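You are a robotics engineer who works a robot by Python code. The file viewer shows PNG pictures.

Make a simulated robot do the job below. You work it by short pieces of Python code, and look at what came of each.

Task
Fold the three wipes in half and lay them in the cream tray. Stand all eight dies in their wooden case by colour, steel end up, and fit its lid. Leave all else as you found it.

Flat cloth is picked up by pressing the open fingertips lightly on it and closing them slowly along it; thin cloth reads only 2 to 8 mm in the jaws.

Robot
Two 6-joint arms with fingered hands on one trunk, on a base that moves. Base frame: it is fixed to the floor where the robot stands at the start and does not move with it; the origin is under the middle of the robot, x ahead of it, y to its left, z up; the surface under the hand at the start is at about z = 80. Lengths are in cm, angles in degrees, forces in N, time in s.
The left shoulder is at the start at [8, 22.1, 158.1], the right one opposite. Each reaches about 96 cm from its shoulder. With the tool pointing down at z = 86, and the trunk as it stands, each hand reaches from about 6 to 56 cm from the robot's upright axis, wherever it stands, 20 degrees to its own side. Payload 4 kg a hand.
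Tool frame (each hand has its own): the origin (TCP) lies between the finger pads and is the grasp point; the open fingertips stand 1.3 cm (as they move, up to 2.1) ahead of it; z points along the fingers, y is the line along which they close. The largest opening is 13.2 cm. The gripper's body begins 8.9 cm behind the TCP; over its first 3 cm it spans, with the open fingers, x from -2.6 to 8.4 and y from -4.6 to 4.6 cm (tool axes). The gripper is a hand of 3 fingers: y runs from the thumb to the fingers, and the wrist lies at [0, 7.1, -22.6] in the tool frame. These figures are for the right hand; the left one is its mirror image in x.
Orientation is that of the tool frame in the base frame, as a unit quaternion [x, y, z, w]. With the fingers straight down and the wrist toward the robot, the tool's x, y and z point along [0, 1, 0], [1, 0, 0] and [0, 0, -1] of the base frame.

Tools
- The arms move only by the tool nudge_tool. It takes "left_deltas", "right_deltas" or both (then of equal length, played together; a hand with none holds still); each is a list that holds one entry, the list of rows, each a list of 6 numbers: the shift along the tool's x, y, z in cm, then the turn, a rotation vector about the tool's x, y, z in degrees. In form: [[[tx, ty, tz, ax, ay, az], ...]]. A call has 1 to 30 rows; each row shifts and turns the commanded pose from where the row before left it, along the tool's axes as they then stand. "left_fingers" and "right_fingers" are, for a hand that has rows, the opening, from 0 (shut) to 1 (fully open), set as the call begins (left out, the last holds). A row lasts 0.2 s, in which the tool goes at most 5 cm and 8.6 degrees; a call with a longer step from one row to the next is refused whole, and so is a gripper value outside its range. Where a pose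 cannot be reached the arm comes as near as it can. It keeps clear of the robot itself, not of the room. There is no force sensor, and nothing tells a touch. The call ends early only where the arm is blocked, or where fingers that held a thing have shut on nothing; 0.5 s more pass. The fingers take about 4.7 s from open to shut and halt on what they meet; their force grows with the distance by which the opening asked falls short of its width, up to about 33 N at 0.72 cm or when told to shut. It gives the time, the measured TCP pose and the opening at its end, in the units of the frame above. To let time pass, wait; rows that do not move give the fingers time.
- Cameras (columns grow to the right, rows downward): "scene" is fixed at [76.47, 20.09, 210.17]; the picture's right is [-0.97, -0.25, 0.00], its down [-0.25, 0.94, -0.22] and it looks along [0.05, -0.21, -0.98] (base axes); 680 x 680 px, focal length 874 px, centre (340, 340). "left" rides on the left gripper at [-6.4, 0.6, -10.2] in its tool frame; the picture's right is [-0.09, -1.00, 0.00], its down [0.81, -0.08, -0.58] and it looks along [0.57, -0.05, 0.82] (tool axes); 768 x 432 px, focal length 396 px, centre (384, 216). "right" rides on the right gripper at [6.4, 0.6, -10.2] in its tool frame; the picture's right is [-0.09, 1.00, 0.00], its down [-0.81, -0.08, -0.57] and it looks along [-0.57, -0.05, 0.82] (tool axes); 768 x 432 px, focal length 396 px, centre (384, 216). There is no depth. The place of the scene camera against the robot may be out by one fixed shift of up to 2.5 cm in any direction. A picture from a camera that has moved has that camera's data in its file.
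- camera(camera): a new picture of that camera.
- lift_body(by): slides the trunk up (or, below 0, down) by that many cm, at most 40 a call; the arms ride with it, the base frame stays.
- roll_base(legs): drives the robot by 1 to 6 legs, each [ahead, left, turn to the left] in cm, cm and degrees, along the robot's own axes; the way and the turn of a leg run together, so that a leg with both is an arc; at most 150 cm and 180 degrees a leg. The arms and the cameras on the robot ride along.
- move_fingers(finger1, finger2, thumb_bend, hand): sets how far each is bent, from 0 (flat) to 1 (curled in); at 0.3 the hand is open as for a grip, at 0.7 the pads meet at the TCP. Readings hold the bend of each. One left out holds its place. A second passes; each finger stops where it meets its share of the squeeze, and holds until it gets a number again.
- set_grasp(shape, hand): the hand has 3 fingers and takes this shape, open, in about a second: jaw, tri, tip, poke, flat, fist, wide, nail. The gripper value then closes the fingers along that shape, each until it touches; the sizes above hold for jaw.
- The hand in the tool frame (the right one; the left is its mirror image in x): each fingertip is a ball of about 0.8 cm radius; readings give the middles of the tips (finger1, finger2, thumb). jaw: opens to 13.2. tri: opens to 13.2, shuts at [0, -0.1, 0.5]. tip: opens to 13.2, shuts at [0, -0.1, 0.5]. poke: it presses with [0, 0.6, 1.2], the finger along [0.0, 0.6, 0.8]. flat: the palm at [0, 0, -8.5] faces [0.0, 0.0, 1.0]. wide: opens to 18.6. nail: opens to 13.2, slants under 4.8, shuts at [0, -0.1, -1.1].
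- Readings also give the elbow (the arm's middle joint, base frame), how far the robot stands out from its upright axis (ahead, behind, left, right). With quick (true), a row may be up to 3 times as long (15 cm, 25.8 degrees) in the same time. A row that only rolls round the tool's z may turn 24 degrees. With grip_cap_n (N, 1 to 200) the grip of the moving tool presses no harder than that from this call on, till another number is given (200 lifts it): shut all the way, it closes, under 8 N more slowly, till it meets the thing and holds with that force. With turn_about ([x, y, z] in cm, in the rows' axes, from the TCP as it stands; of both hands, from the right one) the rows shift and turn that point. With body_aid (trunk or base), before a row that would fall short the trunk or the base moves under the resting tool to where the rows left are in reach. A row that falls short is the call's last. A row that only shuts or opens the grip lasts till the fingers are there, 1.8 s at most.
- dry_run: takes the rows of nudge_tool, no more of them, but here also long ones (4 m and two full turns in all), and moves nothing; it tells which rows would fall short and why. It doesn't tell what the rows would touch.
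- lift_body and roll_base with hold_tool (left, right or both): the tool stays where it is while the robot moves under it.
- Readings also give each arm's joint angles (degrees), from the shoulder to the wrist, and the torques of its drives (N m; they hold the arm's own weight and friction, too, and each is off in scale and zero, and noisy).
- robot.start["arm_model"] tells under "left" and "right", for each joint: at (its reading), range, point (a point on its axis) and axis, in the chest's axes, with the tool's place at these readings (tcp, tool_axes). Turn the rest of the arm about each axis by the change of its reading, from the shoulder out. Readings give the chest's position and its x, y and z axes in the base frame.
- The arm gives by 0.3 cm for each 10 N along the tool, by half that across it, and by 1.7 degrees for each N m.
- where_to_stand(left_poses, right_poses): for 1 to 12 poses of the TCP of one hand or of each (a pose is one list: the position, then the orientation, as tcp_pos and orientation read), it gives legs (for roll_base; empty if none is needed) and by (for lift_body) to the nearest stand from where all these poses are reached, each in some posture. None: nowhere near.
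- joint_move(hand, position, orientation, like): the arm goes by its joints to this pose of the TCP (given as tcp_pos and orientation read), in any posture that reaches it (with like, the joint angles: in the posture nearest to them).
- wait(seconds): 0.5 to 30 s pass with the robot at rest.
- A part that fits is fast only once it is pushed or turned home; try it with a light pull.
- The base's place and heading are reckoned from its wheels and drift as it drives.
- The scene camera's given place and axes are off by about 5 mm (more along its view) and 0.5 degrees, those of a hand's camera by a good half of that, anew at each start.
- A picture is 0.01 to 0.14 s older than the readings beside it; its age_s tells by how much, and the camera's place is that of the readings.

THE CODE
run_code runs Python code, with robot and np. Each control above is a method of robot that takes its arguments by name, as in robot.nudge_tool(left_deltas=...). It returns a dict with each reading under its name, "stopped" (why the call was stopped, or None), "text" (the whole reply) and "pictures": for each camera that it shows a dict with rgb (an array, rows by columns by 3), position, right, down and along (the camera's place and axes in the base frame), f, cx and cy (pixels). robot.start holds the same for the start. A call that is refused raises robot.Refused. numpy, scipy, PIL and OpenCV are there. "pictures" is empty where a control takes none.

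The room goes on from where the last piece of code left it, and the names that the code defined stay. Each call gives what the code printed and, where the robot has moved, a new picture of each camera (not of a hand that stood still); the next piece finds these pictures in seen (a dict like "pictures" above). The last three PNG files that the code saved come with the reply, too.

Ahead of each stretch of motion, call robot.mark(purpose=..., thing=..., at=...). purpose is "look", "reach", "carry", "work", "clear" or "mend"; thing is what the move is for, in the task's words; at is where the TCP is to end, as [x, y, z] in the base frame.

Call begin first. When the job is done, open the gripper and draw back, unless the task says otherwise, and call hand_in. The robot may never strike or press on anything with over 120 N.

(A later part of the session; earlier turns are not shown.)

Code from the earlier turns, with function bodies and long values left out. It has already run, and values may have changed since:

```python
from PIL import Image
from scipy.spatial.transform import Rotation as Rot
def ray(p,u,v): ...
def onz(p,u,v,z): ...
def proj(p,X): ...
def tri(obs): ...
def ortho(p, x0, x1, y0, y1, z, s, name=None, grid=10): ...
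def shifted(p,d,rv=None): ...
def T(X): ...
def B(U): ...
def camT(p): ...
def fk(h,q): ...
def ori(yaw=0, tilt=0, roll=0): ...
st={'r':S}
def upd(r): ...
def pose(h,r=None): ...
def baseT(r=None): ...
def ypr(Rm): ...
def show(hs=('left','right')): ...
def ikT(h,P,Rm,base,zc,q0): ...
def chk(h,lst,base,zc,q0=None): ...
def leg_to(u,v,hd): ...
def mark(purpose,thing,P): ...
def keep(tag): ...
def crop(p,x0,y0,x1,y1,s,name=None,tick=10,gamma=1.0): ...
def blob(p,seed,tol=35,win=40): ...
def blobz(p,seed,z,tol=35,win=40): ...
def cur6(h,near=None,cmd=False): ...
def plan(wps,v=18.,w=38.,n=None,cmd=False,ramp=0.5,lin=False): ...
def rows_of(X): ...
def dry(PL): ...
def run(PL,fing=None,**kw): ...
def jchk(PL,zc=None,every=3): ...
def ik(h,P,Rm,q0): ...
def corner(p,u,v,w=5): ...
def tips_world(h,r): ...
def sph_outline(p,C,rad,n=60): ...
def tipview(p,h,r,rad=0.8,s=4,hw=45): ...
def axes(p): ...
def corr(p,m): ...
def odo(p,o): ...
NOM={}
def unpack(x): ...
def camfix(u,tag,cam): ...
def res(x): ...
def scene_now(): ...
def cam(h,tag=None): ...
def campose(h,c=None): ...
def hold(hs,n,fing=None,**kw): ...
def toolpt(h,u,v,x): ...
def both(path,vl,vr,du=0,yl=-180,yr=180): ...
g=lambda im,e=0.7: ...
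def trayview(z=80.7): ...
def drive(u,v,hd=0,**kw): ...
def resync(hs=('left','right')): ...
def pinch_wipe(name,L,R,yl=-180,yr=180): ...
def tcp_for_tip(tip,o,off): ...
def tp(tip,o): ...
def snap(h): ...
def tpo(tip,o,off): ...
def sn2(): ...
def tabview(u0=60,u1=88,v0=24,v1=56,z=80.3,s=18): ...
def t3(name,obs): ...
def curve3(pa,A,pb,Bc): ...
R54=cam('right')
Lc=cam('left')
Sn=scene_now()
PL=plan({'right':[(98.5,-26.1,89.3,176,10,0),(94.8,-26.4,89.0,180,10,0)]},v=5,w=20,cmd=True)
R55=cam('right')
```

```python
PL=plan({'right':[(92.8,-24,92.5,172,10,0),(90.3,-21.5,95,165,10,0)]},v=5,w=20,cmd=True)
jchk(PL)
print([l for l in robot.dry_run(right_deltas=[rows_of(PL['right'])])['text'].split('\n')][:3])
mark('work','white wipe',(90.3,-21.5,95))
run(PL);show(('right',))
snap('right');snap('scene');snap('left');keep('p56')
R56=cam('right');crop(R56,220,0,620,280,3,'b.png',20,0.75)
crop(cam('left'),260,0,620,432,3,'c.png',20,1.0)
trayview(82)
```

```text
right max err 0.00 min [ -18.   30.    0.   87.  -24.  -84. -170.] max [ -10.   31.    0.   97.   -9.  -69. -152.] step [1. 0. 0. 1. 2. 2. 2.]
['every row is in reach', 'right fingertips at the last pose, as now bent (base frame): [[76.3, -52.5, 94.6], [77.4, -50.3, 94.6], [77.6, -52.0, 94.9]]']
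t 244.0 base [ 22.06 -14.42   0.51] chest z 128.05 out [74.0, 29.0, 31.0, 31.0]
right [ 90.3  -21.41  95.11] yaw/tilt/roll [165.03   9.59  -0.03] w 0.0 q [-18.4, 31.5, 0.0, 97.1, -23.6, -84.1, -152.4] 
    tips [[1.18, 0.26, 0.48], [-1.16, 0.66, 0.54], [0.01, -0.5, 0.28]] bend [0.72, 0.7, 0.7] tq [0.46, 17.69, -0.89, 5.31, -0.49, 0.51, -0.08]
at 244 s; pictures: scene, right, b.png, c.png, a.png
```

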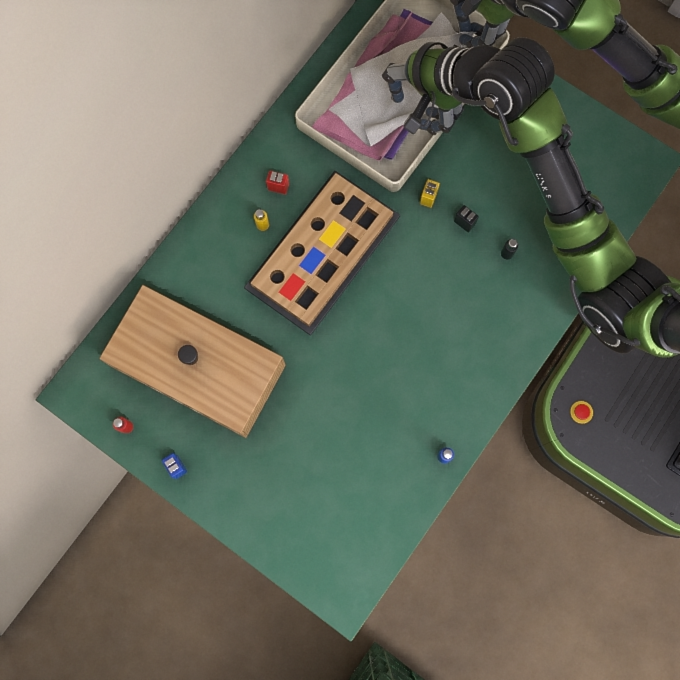

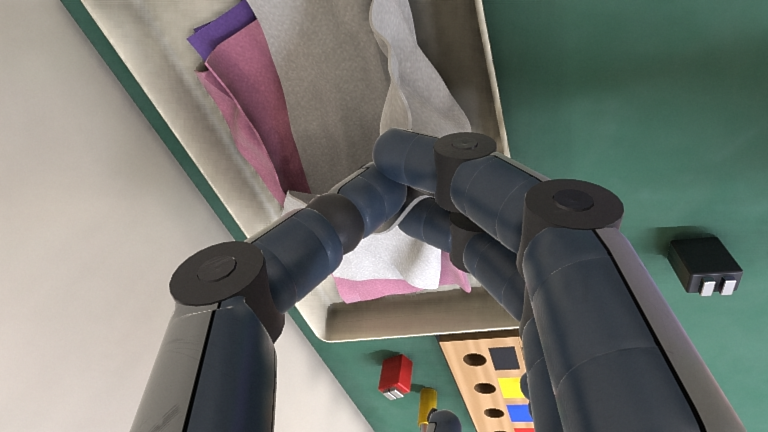

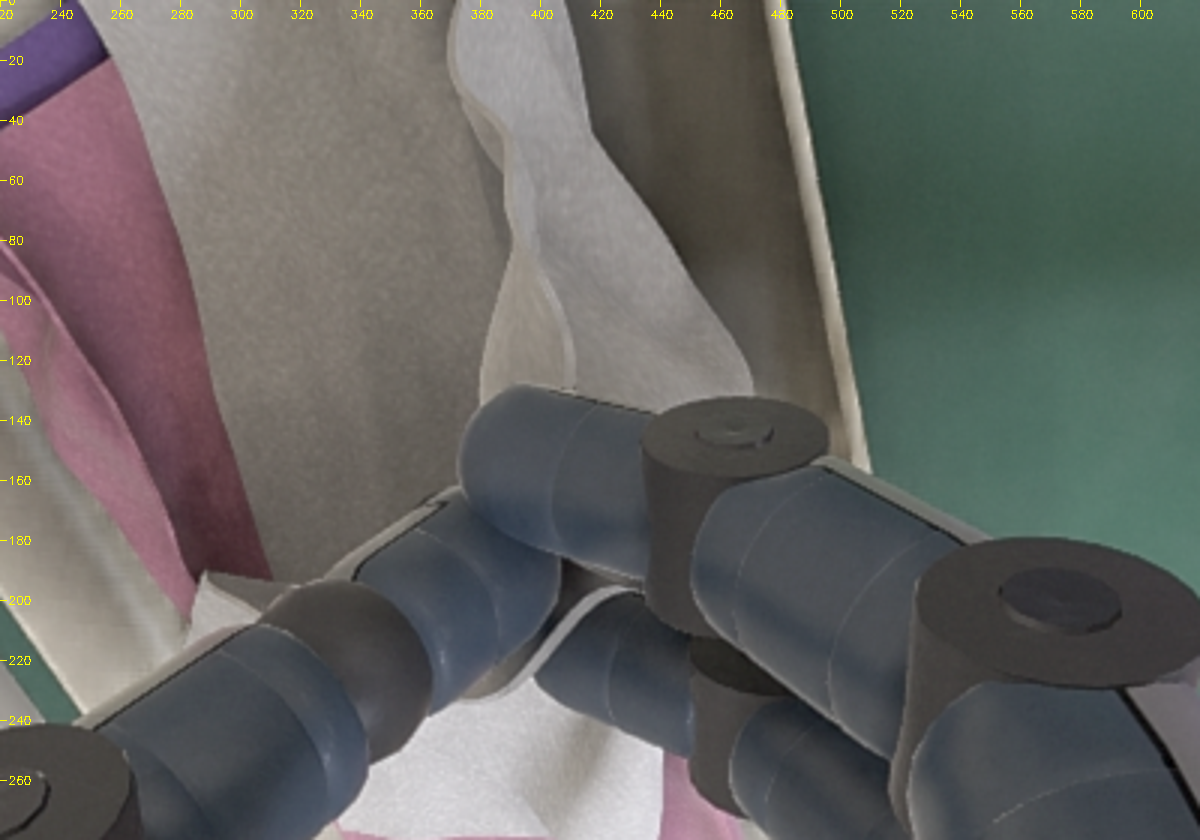

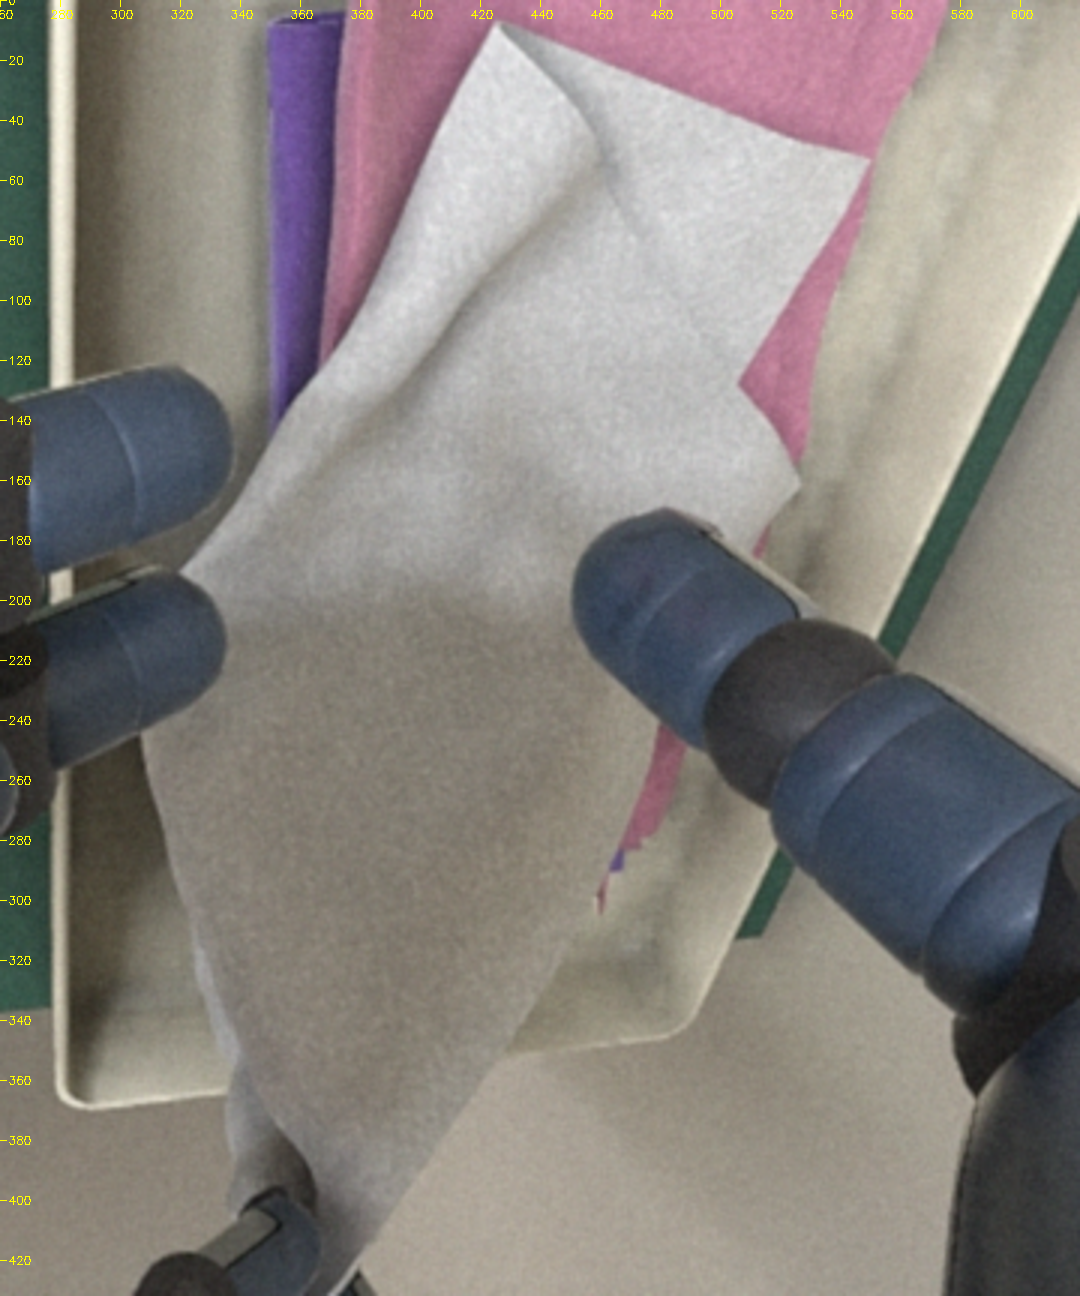

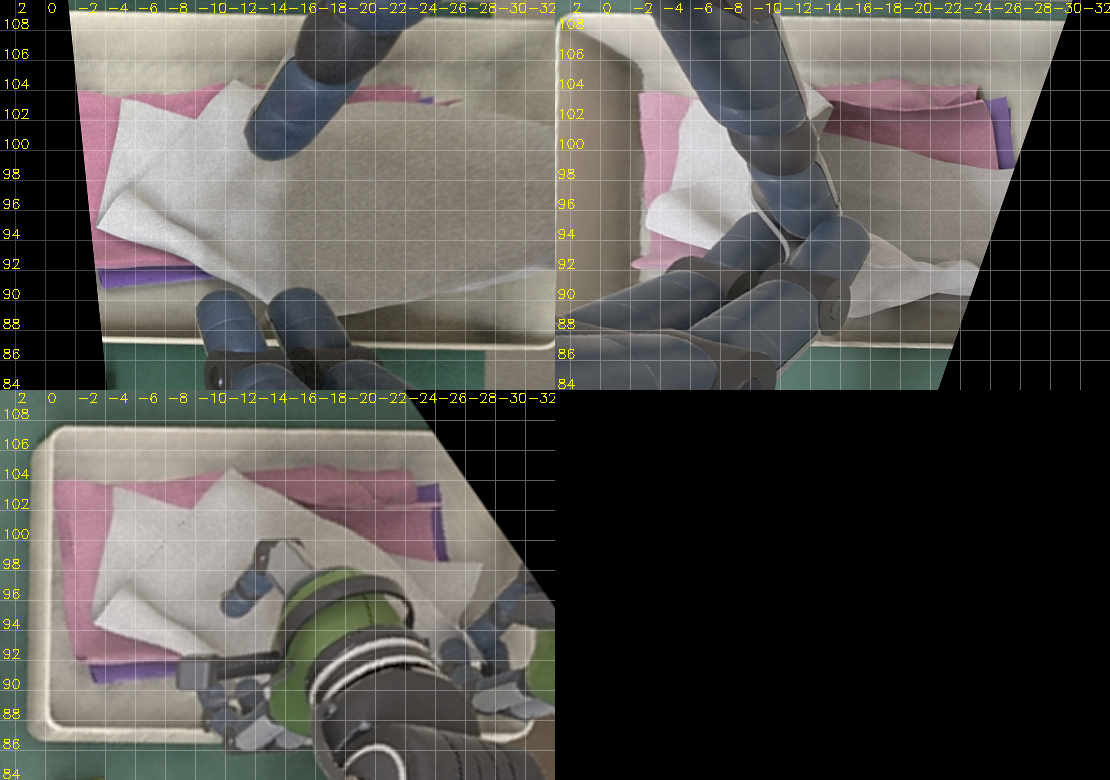

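```python
Lc=cam('left');Sn=scene_now()
crop(Lc,440,40,570,200,6,'a.png',10,1.3)
crop(Sn,325,40,405,130,11,'b.png',10,1.0)
crop(R56,250,160,350,260,9,'c.png',10,0.8)
```

```text
at 244 s; pictures: a.png, b.png, c.png
```

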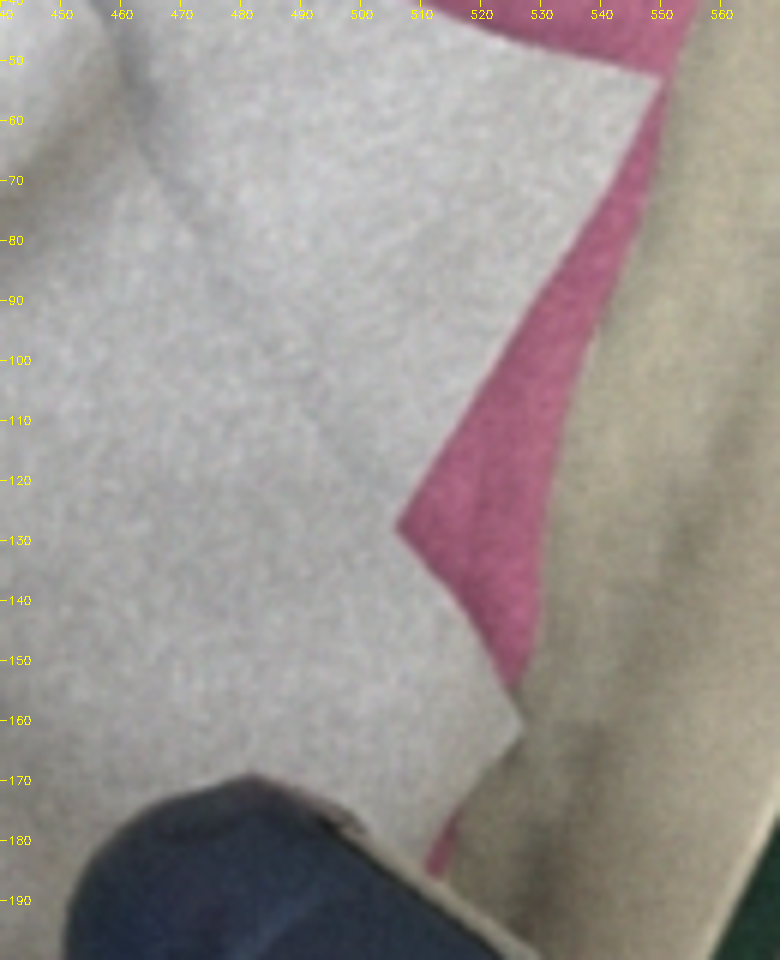

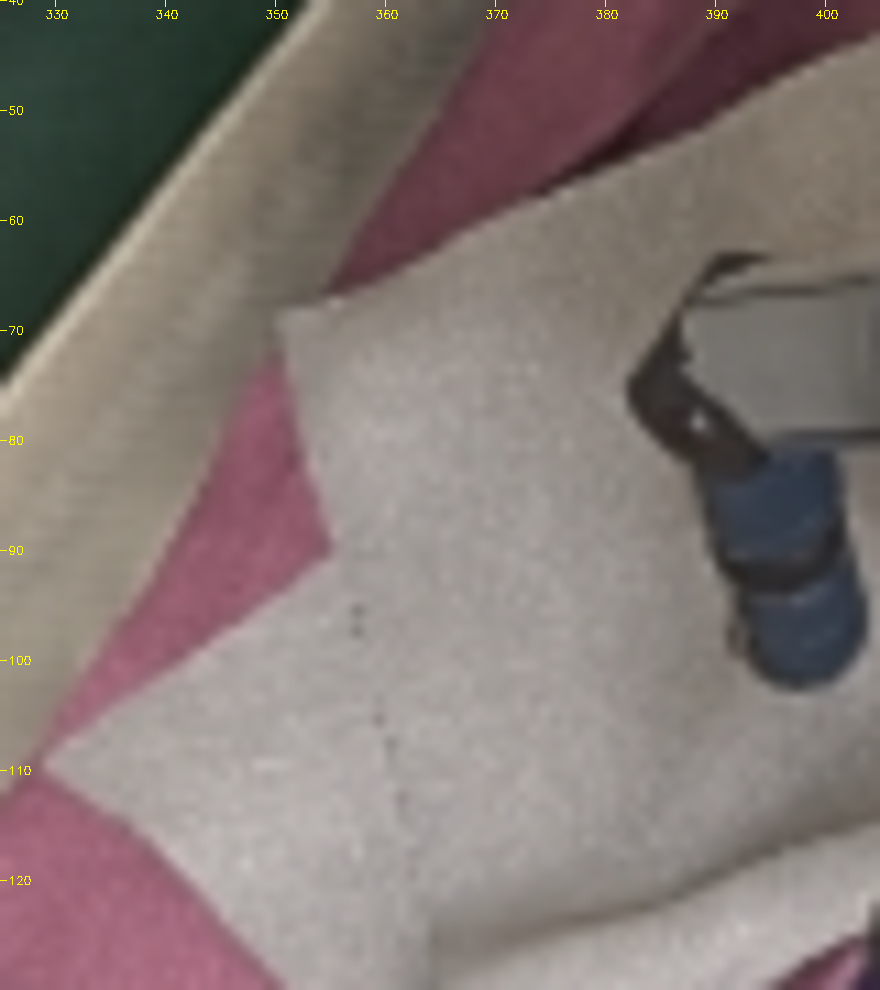

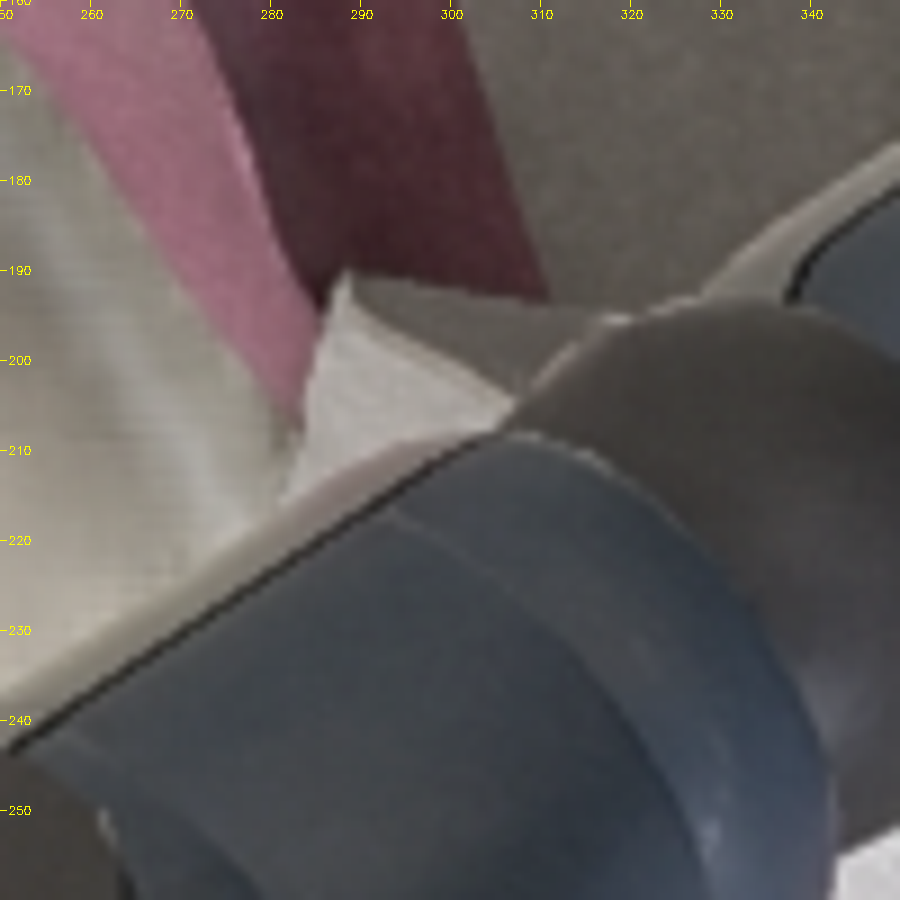

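```python
b=baseT();qR=np.array(st['r']['right_joint angles']);qL=np.array(st['r']['left_joint angles'])
chk('right',[((92,-21,105),(170,20,0)),((92,-21,117),(170,35,0)),((92,-21,117),(170,35,25)),((92,-21,117),(170,45,25)),((104,-26,105),(175,20,0)),((104,-26,105),(175,30,0))],b,128.05,qR)
chk('left',[((92,0,101),(-178,15,-50)),((92,-10,98),(-178,15,-50)),((92,-10,98),(-178,15,-75)),((92,-10,98),(-150,15,-50)),((104,-4.5,105),(-175,20,0))],b,128.05,qL)
print(ori(-178,15,-50)[:,2], ori(-178,15,-50)@NOM['left']['position'])
print(robot.start['arm_model']['left'])
```

```text
right (92, -21, 105) (170, 20, 0) err 0.00 [ -19.   36.    0.  104.  -23.  -84. -159.] elbow [ 53. -28. 100.]
right (92, -21, 117) (170, 35, 0) err 0.00 [ -21.   41.    0.  113.  -27.  -83. -162.] elbow [ 55. -27. 103.]
right (92, -21, 117) (170, 35, 25) err 0.00 [ -13.   39.    0.  117.  -13.  -83. -143.] elbow [ 55. -30. 101.]
right (92, -21, 117) (170, 45, 25) err 0.00 [ -16.   33.    0.  121.  -21.  -73. -139.] elbow [ 52. -30.  99.]
right (104, -26, 105) (175, 20, 0) err 0.00 [ -10.   49.    0.   79.  -13.  -69. -166.] elbow [ 60. -31. 106.]
right (104, -26, 105) (175, 30, 0) err 0.00 [ -11.   42.    0.   86.  -16.  -60. -164.] elbow [ 57. -31. 103.]
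left (92, 0, 101) (-178, 15, -50) err 0.00 [   8.   27.    0.  101.   35.  -69. -153.] elbow [50. 11. 96.]
left (92, -10, 98) (-178, 15, -50) err 0.00 [  -4.   24.    0.  100.   26.  -61. -146.] elbow [48.  7. 95.]
left (92, -10, 98) (-178, 15, -75) err 0.00 [   1.   19.    0.   93.   51.  -48. -147.] elbow [46.  8. 94.]
left (92, -10, 98) (-150, 15, -50) err 0.00 [  -6.   27.    0.   99.   11.  -77. -117.] elbow [50.  6. 97.]
left (104, -4.5, 105) (-175, 20, 0) err 0.00 [ -13.   50.    0.   77.  -15.  -68. -164.] elbow [ 60.   1. 107.]
[ 0.26 -0.74 -0.62] [-3.43 11.48  1.31]
{'at': [-1.17, 54.76, 0.0, 15.35, 0.8, -109.91, 1.14], 'range': [[-107.0, 107.0], [-66.0, 124.0], [0.0, 0.0], [2.0, 147.0], [-164.0, 164.0], [-115.0, 115.0], [-172.0, 172.0]], 'point': [[7.38, 22.13, 10.4], [7.42, 22.12, 0.04], [16.63, 21.94, -6.42], [40.29, 21.45, -18.38], [49.32, 21.27, -25.64], [71.21, 20.82, -33.47], [66.75, 20.82, -38.87]], 'axis': [[-0.0037, 0.0003, 1.0], [-0.0204, -0.9998, 0.0002], [0.0, 0.0, 0.0], [-0.0204, -0.9998, 0.0002], [-0.9414, 0.0193, 0.3368], [-0.0157, -0.9998, 0.0133], [0.6375, 0.0002, 0.7705]], 'slides': [False, False, False, False, False, False, False], 'tcp': [64.3, 20.81, -56.08], 'tool_axes': [[0.0003, 1.0, -0.0006], [1.0, -0.0003, 0.0069], [0.0069, -0.0006, -1.0]]}
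at 244 s; pictures: none, as the robot has not moved
```

```python
PL=plan({'right':[(92,-20,103,168,18,4),(93,-19,113,168,30,12)],'left':[(90.5,-2,98,-178,15,-25),(92,2,99,-178,15,-50)]},v=7,w=25,cmd=True)
jchk(PL)
mark('mend','white wipe',(93,-19,113))
run(PL,fing={'left':0.36,'right':None});show()
snap('right');snap('scene');snap('left');keep('p57')
crop(scene_now(),300,0,520,190,5,'a.png',20,0.8)
```

```text
right max err 0.00 min [ -19.   31.    0.   97.  -24.  -84. -154.] max [ -18.   40.    0.  109.  -21.  -83. -149.] step [0. 1. 0. 1. 0. 0. 1.]
left max err 0.00 min [ -18.   26.    0.   99.  -15.  -77. -165.] max [  10.   28.    0.  107.   38.  -68. -157.] step [3. 0. 0. 1. 5. 1. 1.]
t 248.2 base [ 22.06 -14.42   0.51] chest z 128.05 out [76.0, 29.0, 37.0, 31.0]
left [92.    1.89 99.01] yaw/tilt/roll [-178.21   14.96  -49.86] w 4.82 q [10.1, 25.7, 0.0, 99.1, 37.9, -67.7, -156.8] 
    tips [[-1.27, 3.12, 0.48], [1.21, 3.18, 0.47], [-0.01, -3.27, 0.32]] bend [0.56, 0.56, 0.55] tq [1.36, 21.06, -0.03, 4.24, 0.88, 0.4, 0.1]
right [ 92.99 -19.03 113.17] yaw/tilt/roll [168.08  29.94  11.95] w 0.0 q [-18.4, 40.1, 0.0, 109.6, -21.0, -83.3, -149.7] 
    tips [[1.18, 0.26, 0.48], [-1.16, 0.66, 0.54], [0.01, -0.5, 0.28]] bend [0.72, 0.7, 0.7] tq [1.51, 17.19, -0.94, 4.01, -0.08, 0.83, -0.15]
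at 249 s; pictures: scene, right, left, a.png
```

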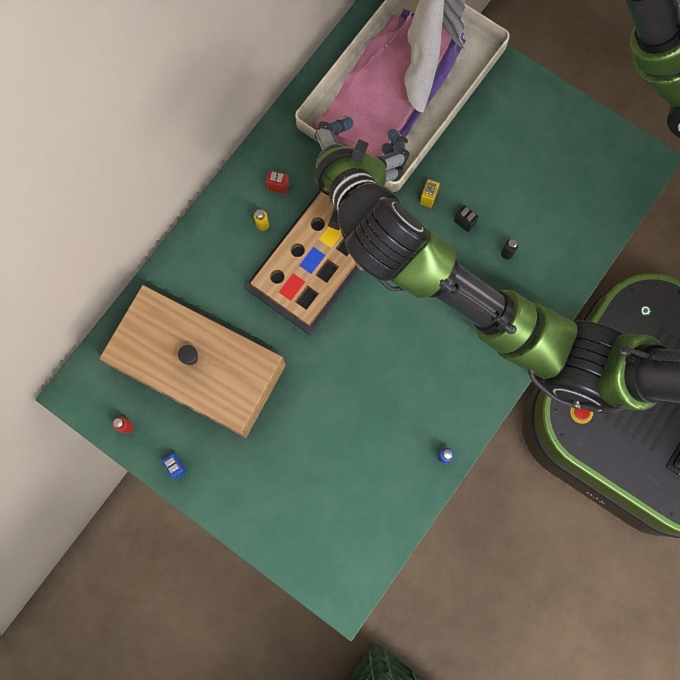

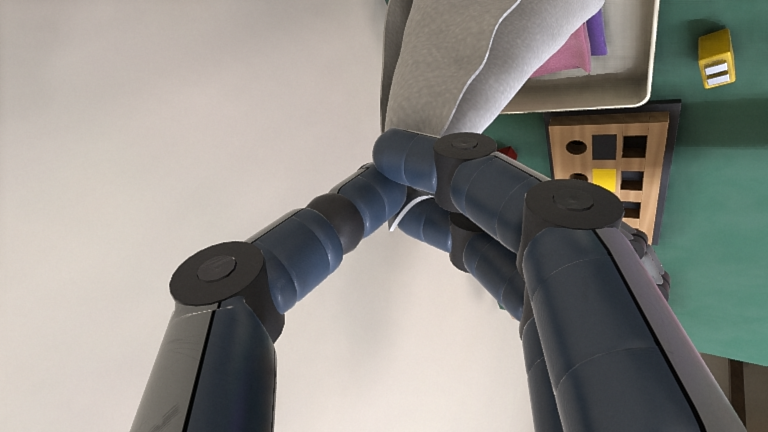

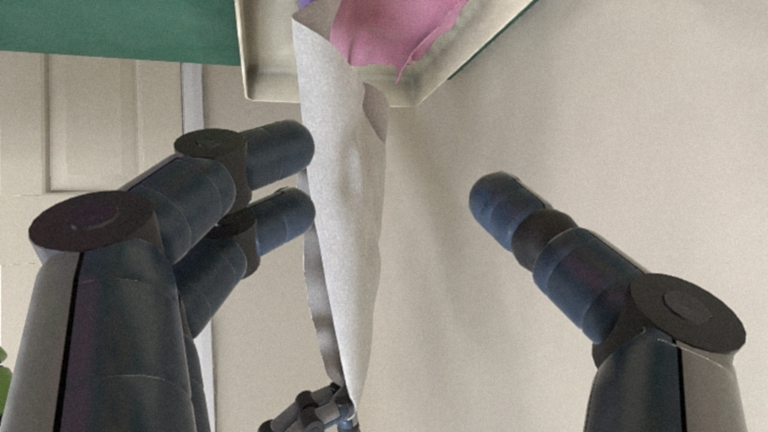

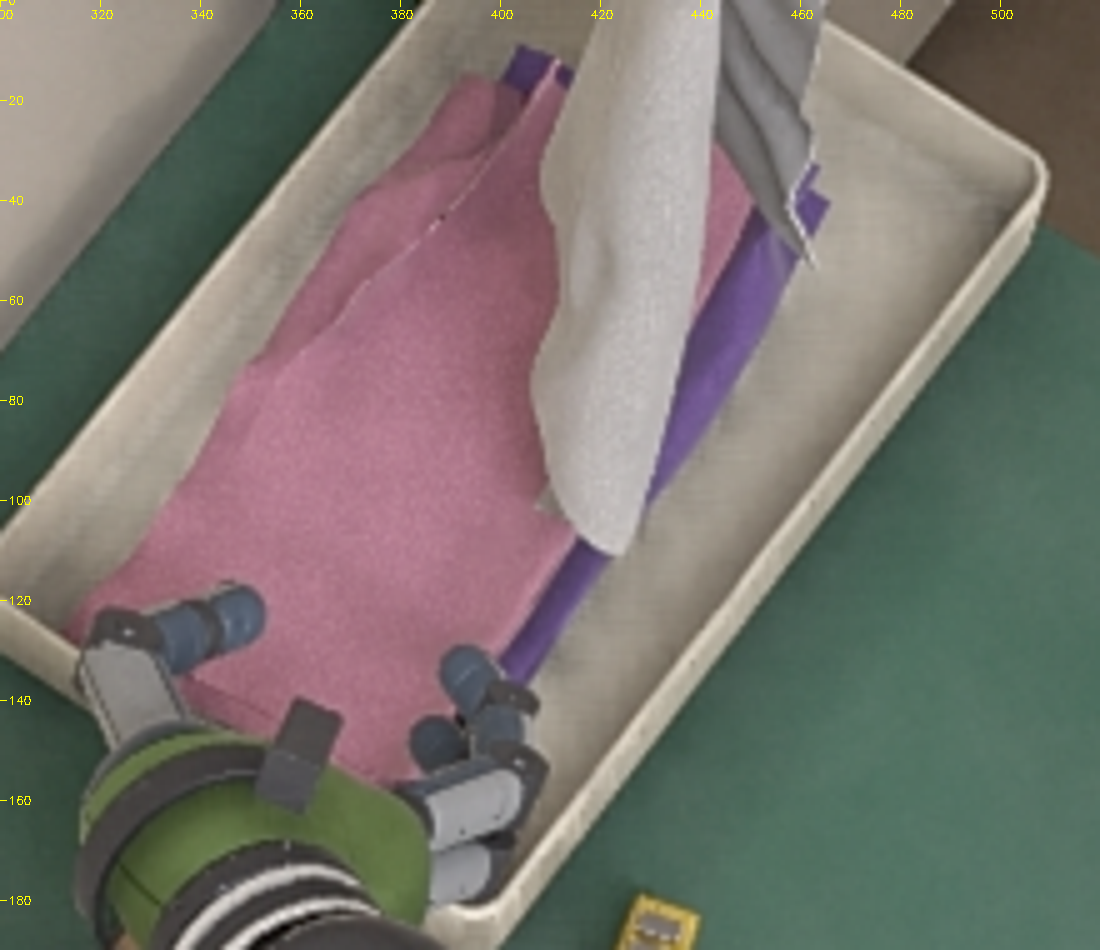

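```python
L57=cam('left');R57=cam('right');S57=scene_now()
im=crop(L57,250,0,450,432,3,None,20,1.0);Image.fromarray(im).save('a.png')
crop(L57,280,0,420,180,6,'b.png',10,1.2)
crop(R57,360,0,640,160,4,'c.png',20,0.8)
print(L57['position'],R57['position'],S57['position'])
```

```text
[ 88.47  12.94 100.28] [ 86.42 -26.96 119.9 ] [ 62.87  47.19 210.1 ]
at 249 s; pictures: a.png, b.png, c.png
```

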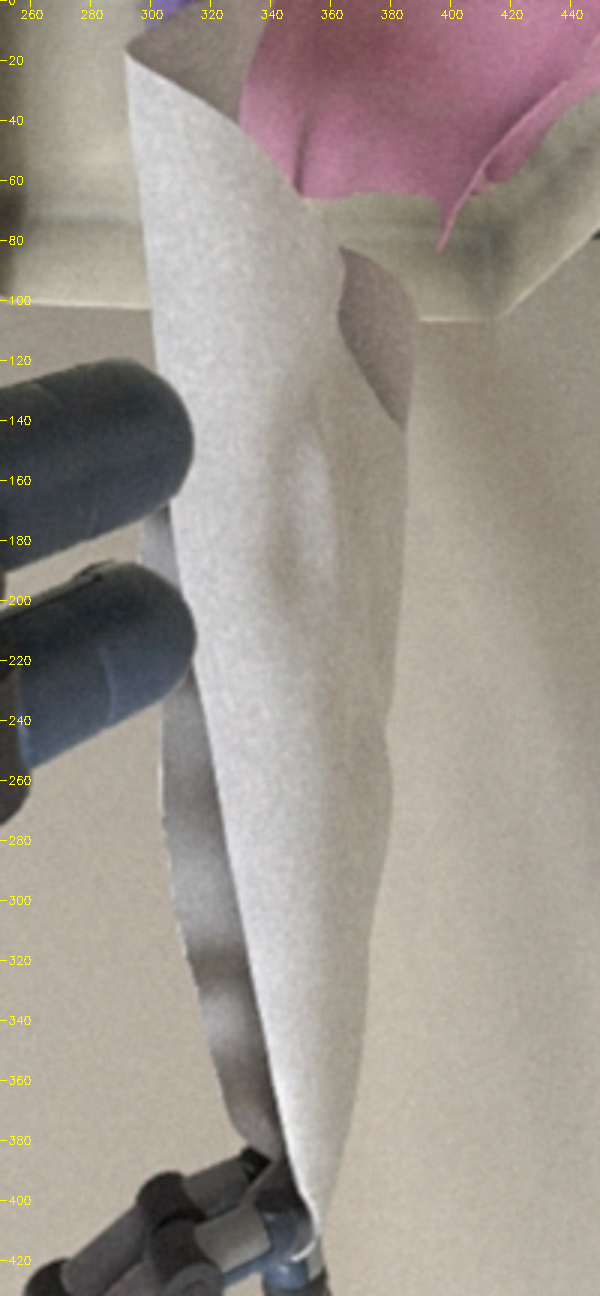

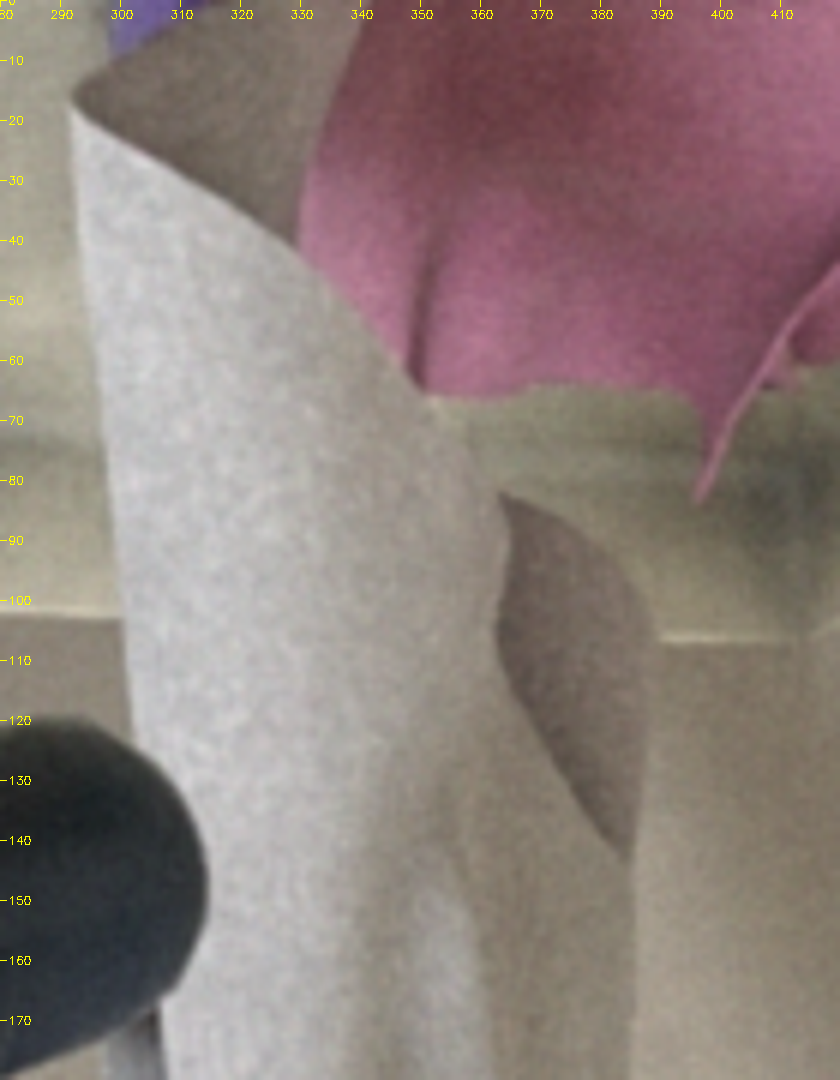

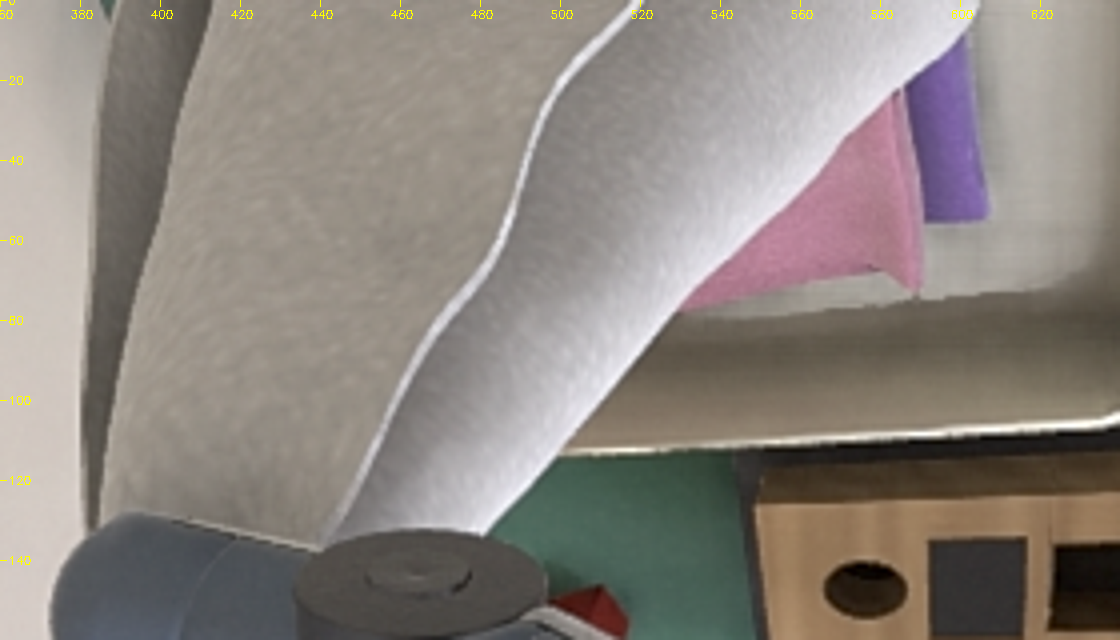

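```python
t3('A',[(L57,384.5,143),(S57,408,36)])
t3('A-kink',[(L57,363,110),(S57,412,58)])
t3('bulge bottom',[(L57,292,17),(S57,424,111)])
t3('side bulge',[(L57,355,70),(S57,406,78)])
for y in (165,175,185): t3('B',[(L57,297,y),(S57,463,54)])
# epipolar traces
print('far edge/silhouette');curve3(R57,[(385,0),(382,50),(381,100)],L57,[(384.5,143),(384,190),(379,240),(380,270),(374,320),(368,370),(356,410)])
print('fold2');curve3(R57,[(412,0),(402,40),(392,80),(386,120)],L57,[(389,105),(384,190),(379,240),(380,270),(374,320),(368,370),(356,410)])
print('B edge');curve3(R57,[(519,0),(495,28),(486,58),(462,93),(442,133)],L57,[(297,175),(304,240),(304,270),(311,315),(322,355),(328,375),(342,388)])
print('fold1');curve3(R57,[(604,6),(560,41),(520,86),(482,132)],L57,[(292,17),(301,115),(307,170),(315,225),(328,300),(340,365),(352,405)])
crop(S57,395,0,475,120,9,'a.png',10,1.0)
```

```text
A [ 97.51 -16.82  92.48] [0.1 0.1]
A-kink [ 95.54 -15.27  90.38] [0.09 0.09]
bulge bottom [ 90.26 -11.22  85.99] [0.18 0.18]
side bulge [ 94.77 -13.03  88.37] [0.09 0.09]
B [ 89.82 -18.45  93.67] [1.01 1.01]
B [ 89.69 -17.96  94.55] [1.07 1.07]
B [ 89.56 -17.48  95.39] [1.13 1.13]
far edge/silhouette
[385.   0.] [380. 266.] [ 97.69 -20.87 102.44] 0.0
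[382.  50.] [376. 302.] [ 96.89 -19.9  105.39] 0.01
[381. 100.] [372. 336.] [ 96.14 -19.01 107.91] 0.02
fold2
[412.   0.] [379. 244.] [ 97.45 -19.83 100.47] 0.02
[402.  40.] [379. 276.] [ 97.12 -19.15 103.17] 0.01
[392.  80.] [375. 315.] [ 96.44 -18.86 106.2 ] 0.0
[386. 120.] [371. 345.] [ 95.87 -18.42 108.49] 0.0
B edge
[519.   0.] [307. 288.] [ 91.22 -20.01 103.69] 0.0
[495.  28.] [312. 317.] [ 91.49 -20.24 106.05] 0.0
[486.  58.] [315. 330.] [ 91.67 -19.69 107.01] 0.01
[462.  93.] [321. 353.] [ 92.05 -19.55 108.81] 0.0
[442. 133.] [327. 373.] [ 92.39 -19.1  110.33] 0.01
fold1
[604.   6.] [292.  17.] [ 90.39 -10.74  86.32] 0.01
[560.  41.] [311. 198.] [ 91.35 -14.38  96.99] 0.0
[520.  86.] [324. 280.] [ 92.1  -15.54 102.73] 0.0
[482. 132.] [335. 336.] [ 92.68 -16.21 106.89] 0.02
at 249 s; pictures: a.png
```

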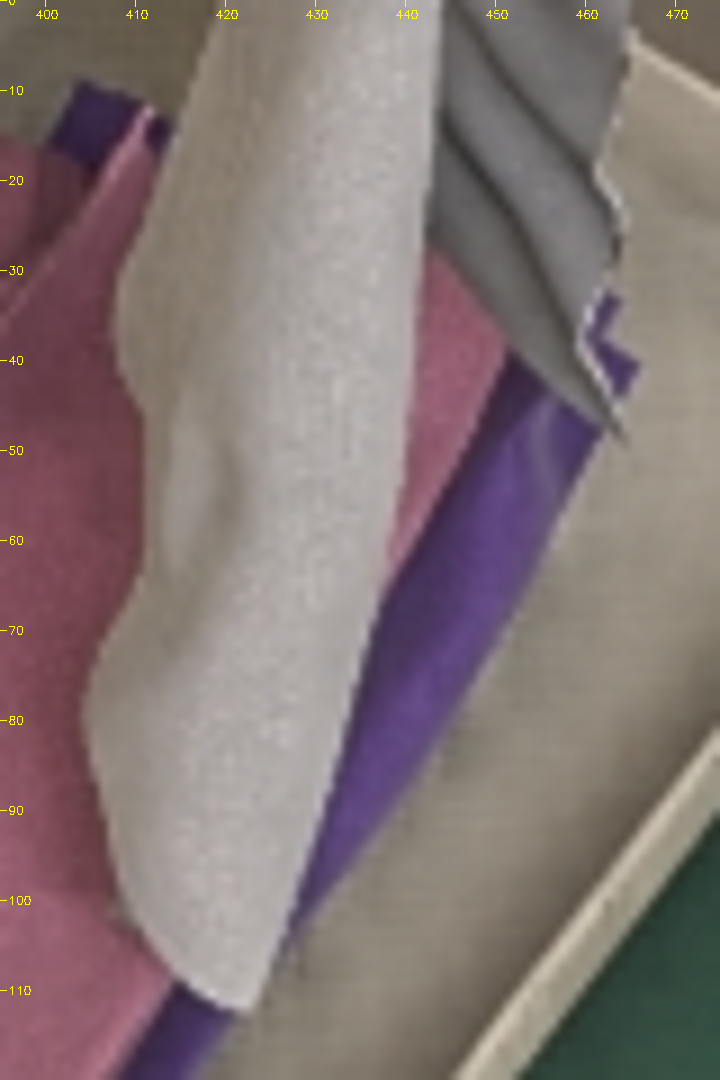

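```python
qR=np.array(st['r']['right_joint angles'])
chk('right',[((93,-19,116),(120,30,12)),((93,-19,116),(75,30,12)),((93,-19,116),(75,35,20)),((103,-26.5,106),(75,20,10)),((103,-26.5,106),(20,25,10)),((103,-26.5,85),(75,15,10)),((103,-26.5,85),(20,25,10))],b,128.05,qR)
PL=plan({'right':[(93.5,-19.5,115.5,140,30,13),(94,-20,116.5,72,30,15)]},v=7,w=40,cmd=True)
jchk(PL)
print(robot.dry_run(right_deltas=[rows_of(PL['right'])])['text'])
```

```text
right (93, -19, 116) (120, 30, 12) err 0.00 [ -22.   51.    0.   99.  -44. -108. -112.] elbow [ 59. -25. 107.]
right (93, -19, 116) (75, 30, 12) err 6.83 [ -21.   50.    0.   95.  -45. -115.  -76.] elbow [ 58. -25. 107.]
right (93, -19, 116) (75, 35, 20) err 6.34 [ -19.   46.    0.  101.  -34. -115.  -67.] elbow [ 58. -27. 105.]
right (103, -26.5, 106) (75, 20, 10) err 0.00 [ -10.   65.    0.   53.  -32. -114.  -71.] elbow [ 65. -30. 116.]
right (103, -26.5, 106) (20, 25, 10) err 1.56 [  -6.   90.    0.    2.   -2. -109.  -12.] elbow [ 67. -32. 132.]
right (103, -26.5, 85) (75, 15, 10) err 0.11 [-10.  68.   0.  12. -28. -84. -55.] elbow [ 65. -30. 118.]
right (103, -26.5, 85) (20, 25, 10) err 0.00 [ -6.  70.   0.   9.  -1. -92. -11.] elbow [ 66. -32. 119.]
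right max err 7.46 min [ -20.   40.    0.   94.  -43. -115. -149.] max [-18.  53.   0. 109. -21. -83. -72.] step [0. 2. 0. 2. 4. 4. 7.]
right hand would fall short: row 10, 11, 12, 13, 14 (row 10: joint 5 at its end (1 is at the shoulder); short by 0.2 cm and 4.0 degrees; the last pose is in reach with the trunk moved by 25.0 cm; with body_aid the robot looks for a place from which the rows are in reach)
right fingertips at the last pose, as now bent (base frame): [[80.8, -50.4, 116.0], [82.6, -51.8, 117.0], [81.0, -51.9, 116.2]]
at 250 s; pictures: scene
```

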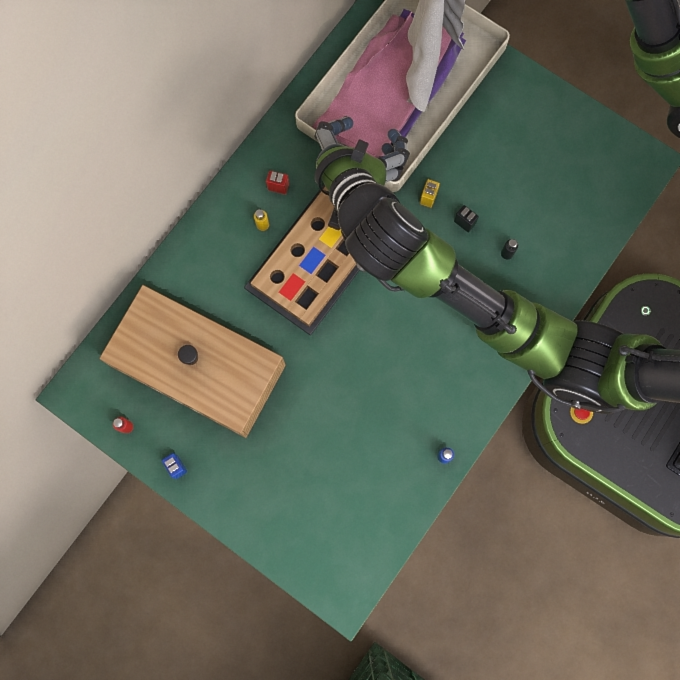

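```python
def oriL(psi,roll,tilt=0): return Rot.from_euler('z',psi,degrees=True).as_matrix()@ori(-180,tilt,roll)
Rg=oriL(35,-68);e=ypr(Rg);print(e,Rg[:,2],Rg[:,1])
Bexp=np.array([89.5,-15.5,94.5]);pre=Bexp-9*Rg[:,2];print(pre)
e[0]+=360*np.round((-178-e[0])/360)
PL=plan({'right':[(93,-17.5,116,116,33,15)],'left':[tuple(np.r_[pre,e])]},v=7,w=30,cmd=True)
jchk(PL)
chk('left',[(Bexp,e)],b,128.05,np.array(st['r']['left_joint angles']))
print(robot.dry_run(right_deltas=[rows_of(PL['right'])],left_deltas=[rows_of(PL['left'])])['text'])
```

```text
[-165.3    32.13  -63.75] [ 0.53 -0.76 -0.37] [-0.82 -0.57  0.  ]
[84.71 -8.66 97.87]
right max err 0.00 min [ -23.   40.    0.   99.  -44. -109. -149.] max [ -18.   50.    0.  109.  -21.  -83. -105.] step [1. 1. 0. 1. 3. 3. 5.]
left max err 0.00 min [  -6.    4.    0.   99.    9.  -68. -157.] max [  10.   26.    0.  120.   38.  -51. -113.] step [2. 2. 0. 3. 4. 2. 5.]
left [ 89.5 -15.5  94.5] [-165.3    32.13  -63.75] err 0.00 [ -14.   10.    0.  106.   -1.  -42. -103.] elbow [39.  5. 92.]
every row is in reach
left fingertips at the last pose, as now bent (base frame): [[73.2, -38.6, 96.6], [73.4, -39.5, 98.8], [79.6, -37.3, 97.7]]
right fingertips at the last pose, as now bent (base frame): [[80.3, -48.5, 115.1], [82.3, -48.1, 116.4], [81.3, -49.3, 115.9]]
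at 250 s; pictures: scene
```

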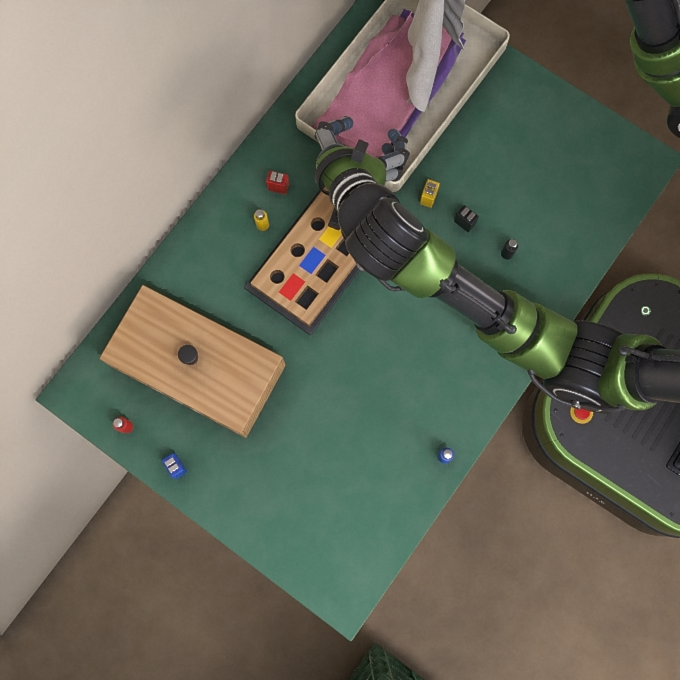

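```python
mark('reach','white wipe',Bexp)
run(PL);show()
snap('right');snap('scene');snap('left');keep('p58')
L58=cam('left');R58=cam('right');S58=scene_now()
crop(S58,370,0,500,130,7,'a.png',10,0.9)
```

```text
t 252.8 base [ 22.06 -14.42   0.51] chest z 128.05 out [73.0, 29.0, 30.0, 31.0]
left [84.72 -8.81 97.91] yaw/tilt/roll [-165.53   32.42  -63.93] w 4.82 q [-6.1, 3.6, 0.0, 119.6, 8.9, -49.9, -112.4] 
    tips [[-1.27, 3.12, 0.48], [1.21, 3.18, 0.47], [-0.01, -3.27, 0.32]] bend [0.56, 0.56, 0.55] tq [0.97, 11.63, 0.1, 4.58, 0.41, 0.69, 0.16]
right [ 93.06 -17.49 116.09] yaw/tilt/roll [115.82  32.87  14.61] w 0.0 q [-23.0, 50.2, 0.0, 99.4, -44.1, -108.6, -105.1] 
    tips [[1.26, 0.21, 0.4], [-1.16, 0.66, 0.54], [0.01, -0.5, 0.28]] bend [0.72, 0.7, 0.7] tq [0.57, 20.04, -0.66, 3.48, -0.42, 0.58, 0.02]
at 253 s; pictures: scene, right, left, a.png
```

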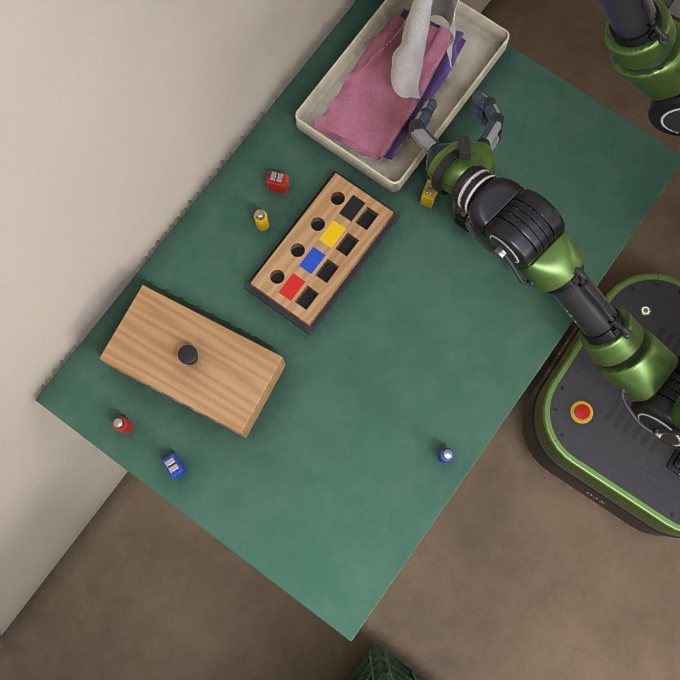

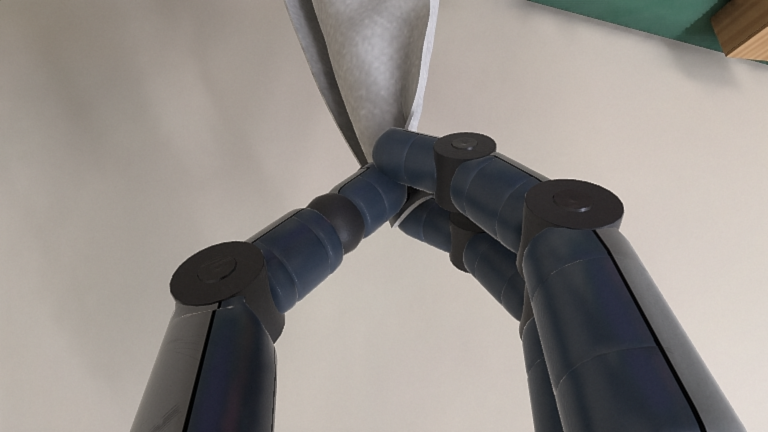

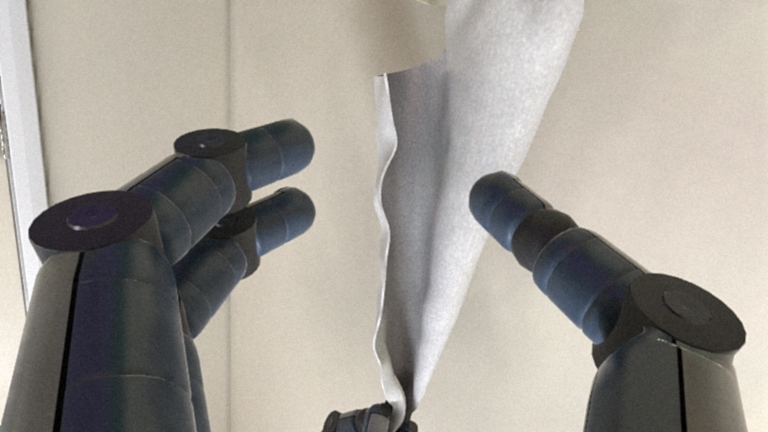

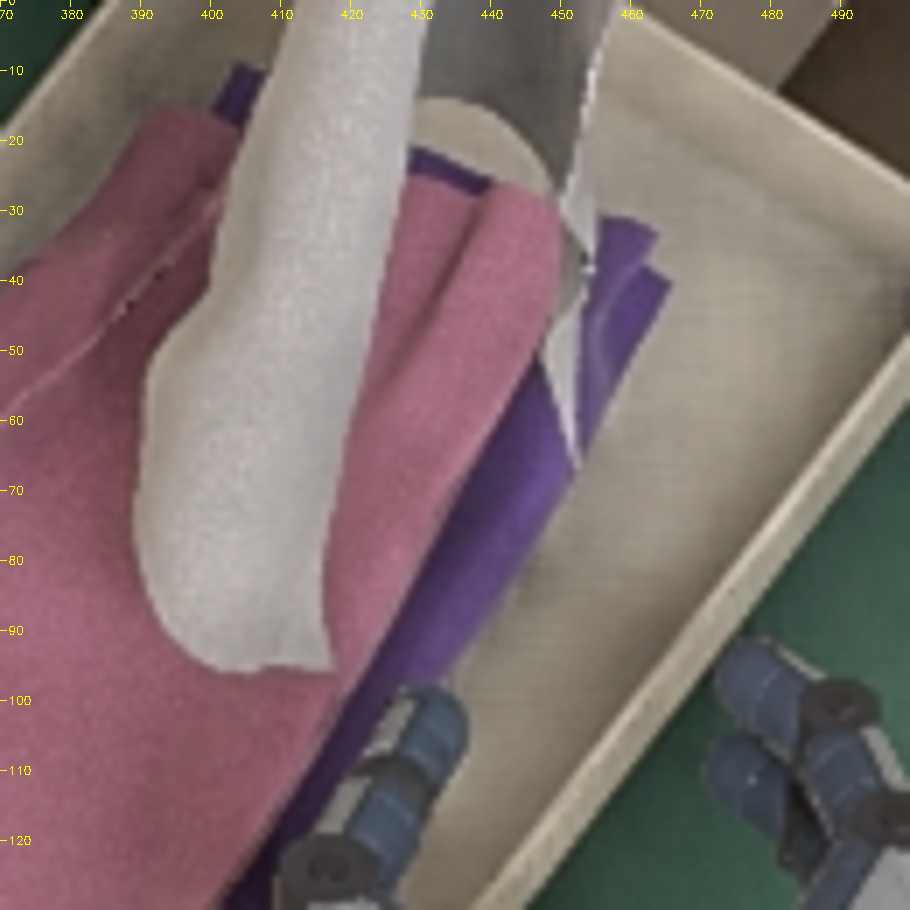

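```python
t3('B',[(L58,374,76),(S58,452.7,67)])
t3('B2',[(L58,384,73),(S58,447,50)])
ims=[];ims2=[]
for k in range(3):
    snap('left');snap('scene');ims.append(crop(cam('left'),340,30,460,150,3,None,20));ims2.append(crop(scene_now(),425,25,485,85,6,None,10))
Image.fromarray(np.vstack([np.hstack(ims),np.hstack(ims2)])).save('a.png')
```

```text
B [ 88.78 -15.81  93.69] [0.1 0.1]
B2 [ 91.06 -17.99  93.14] [0.19 0.19]
at 256 s; pictures: a.png
```

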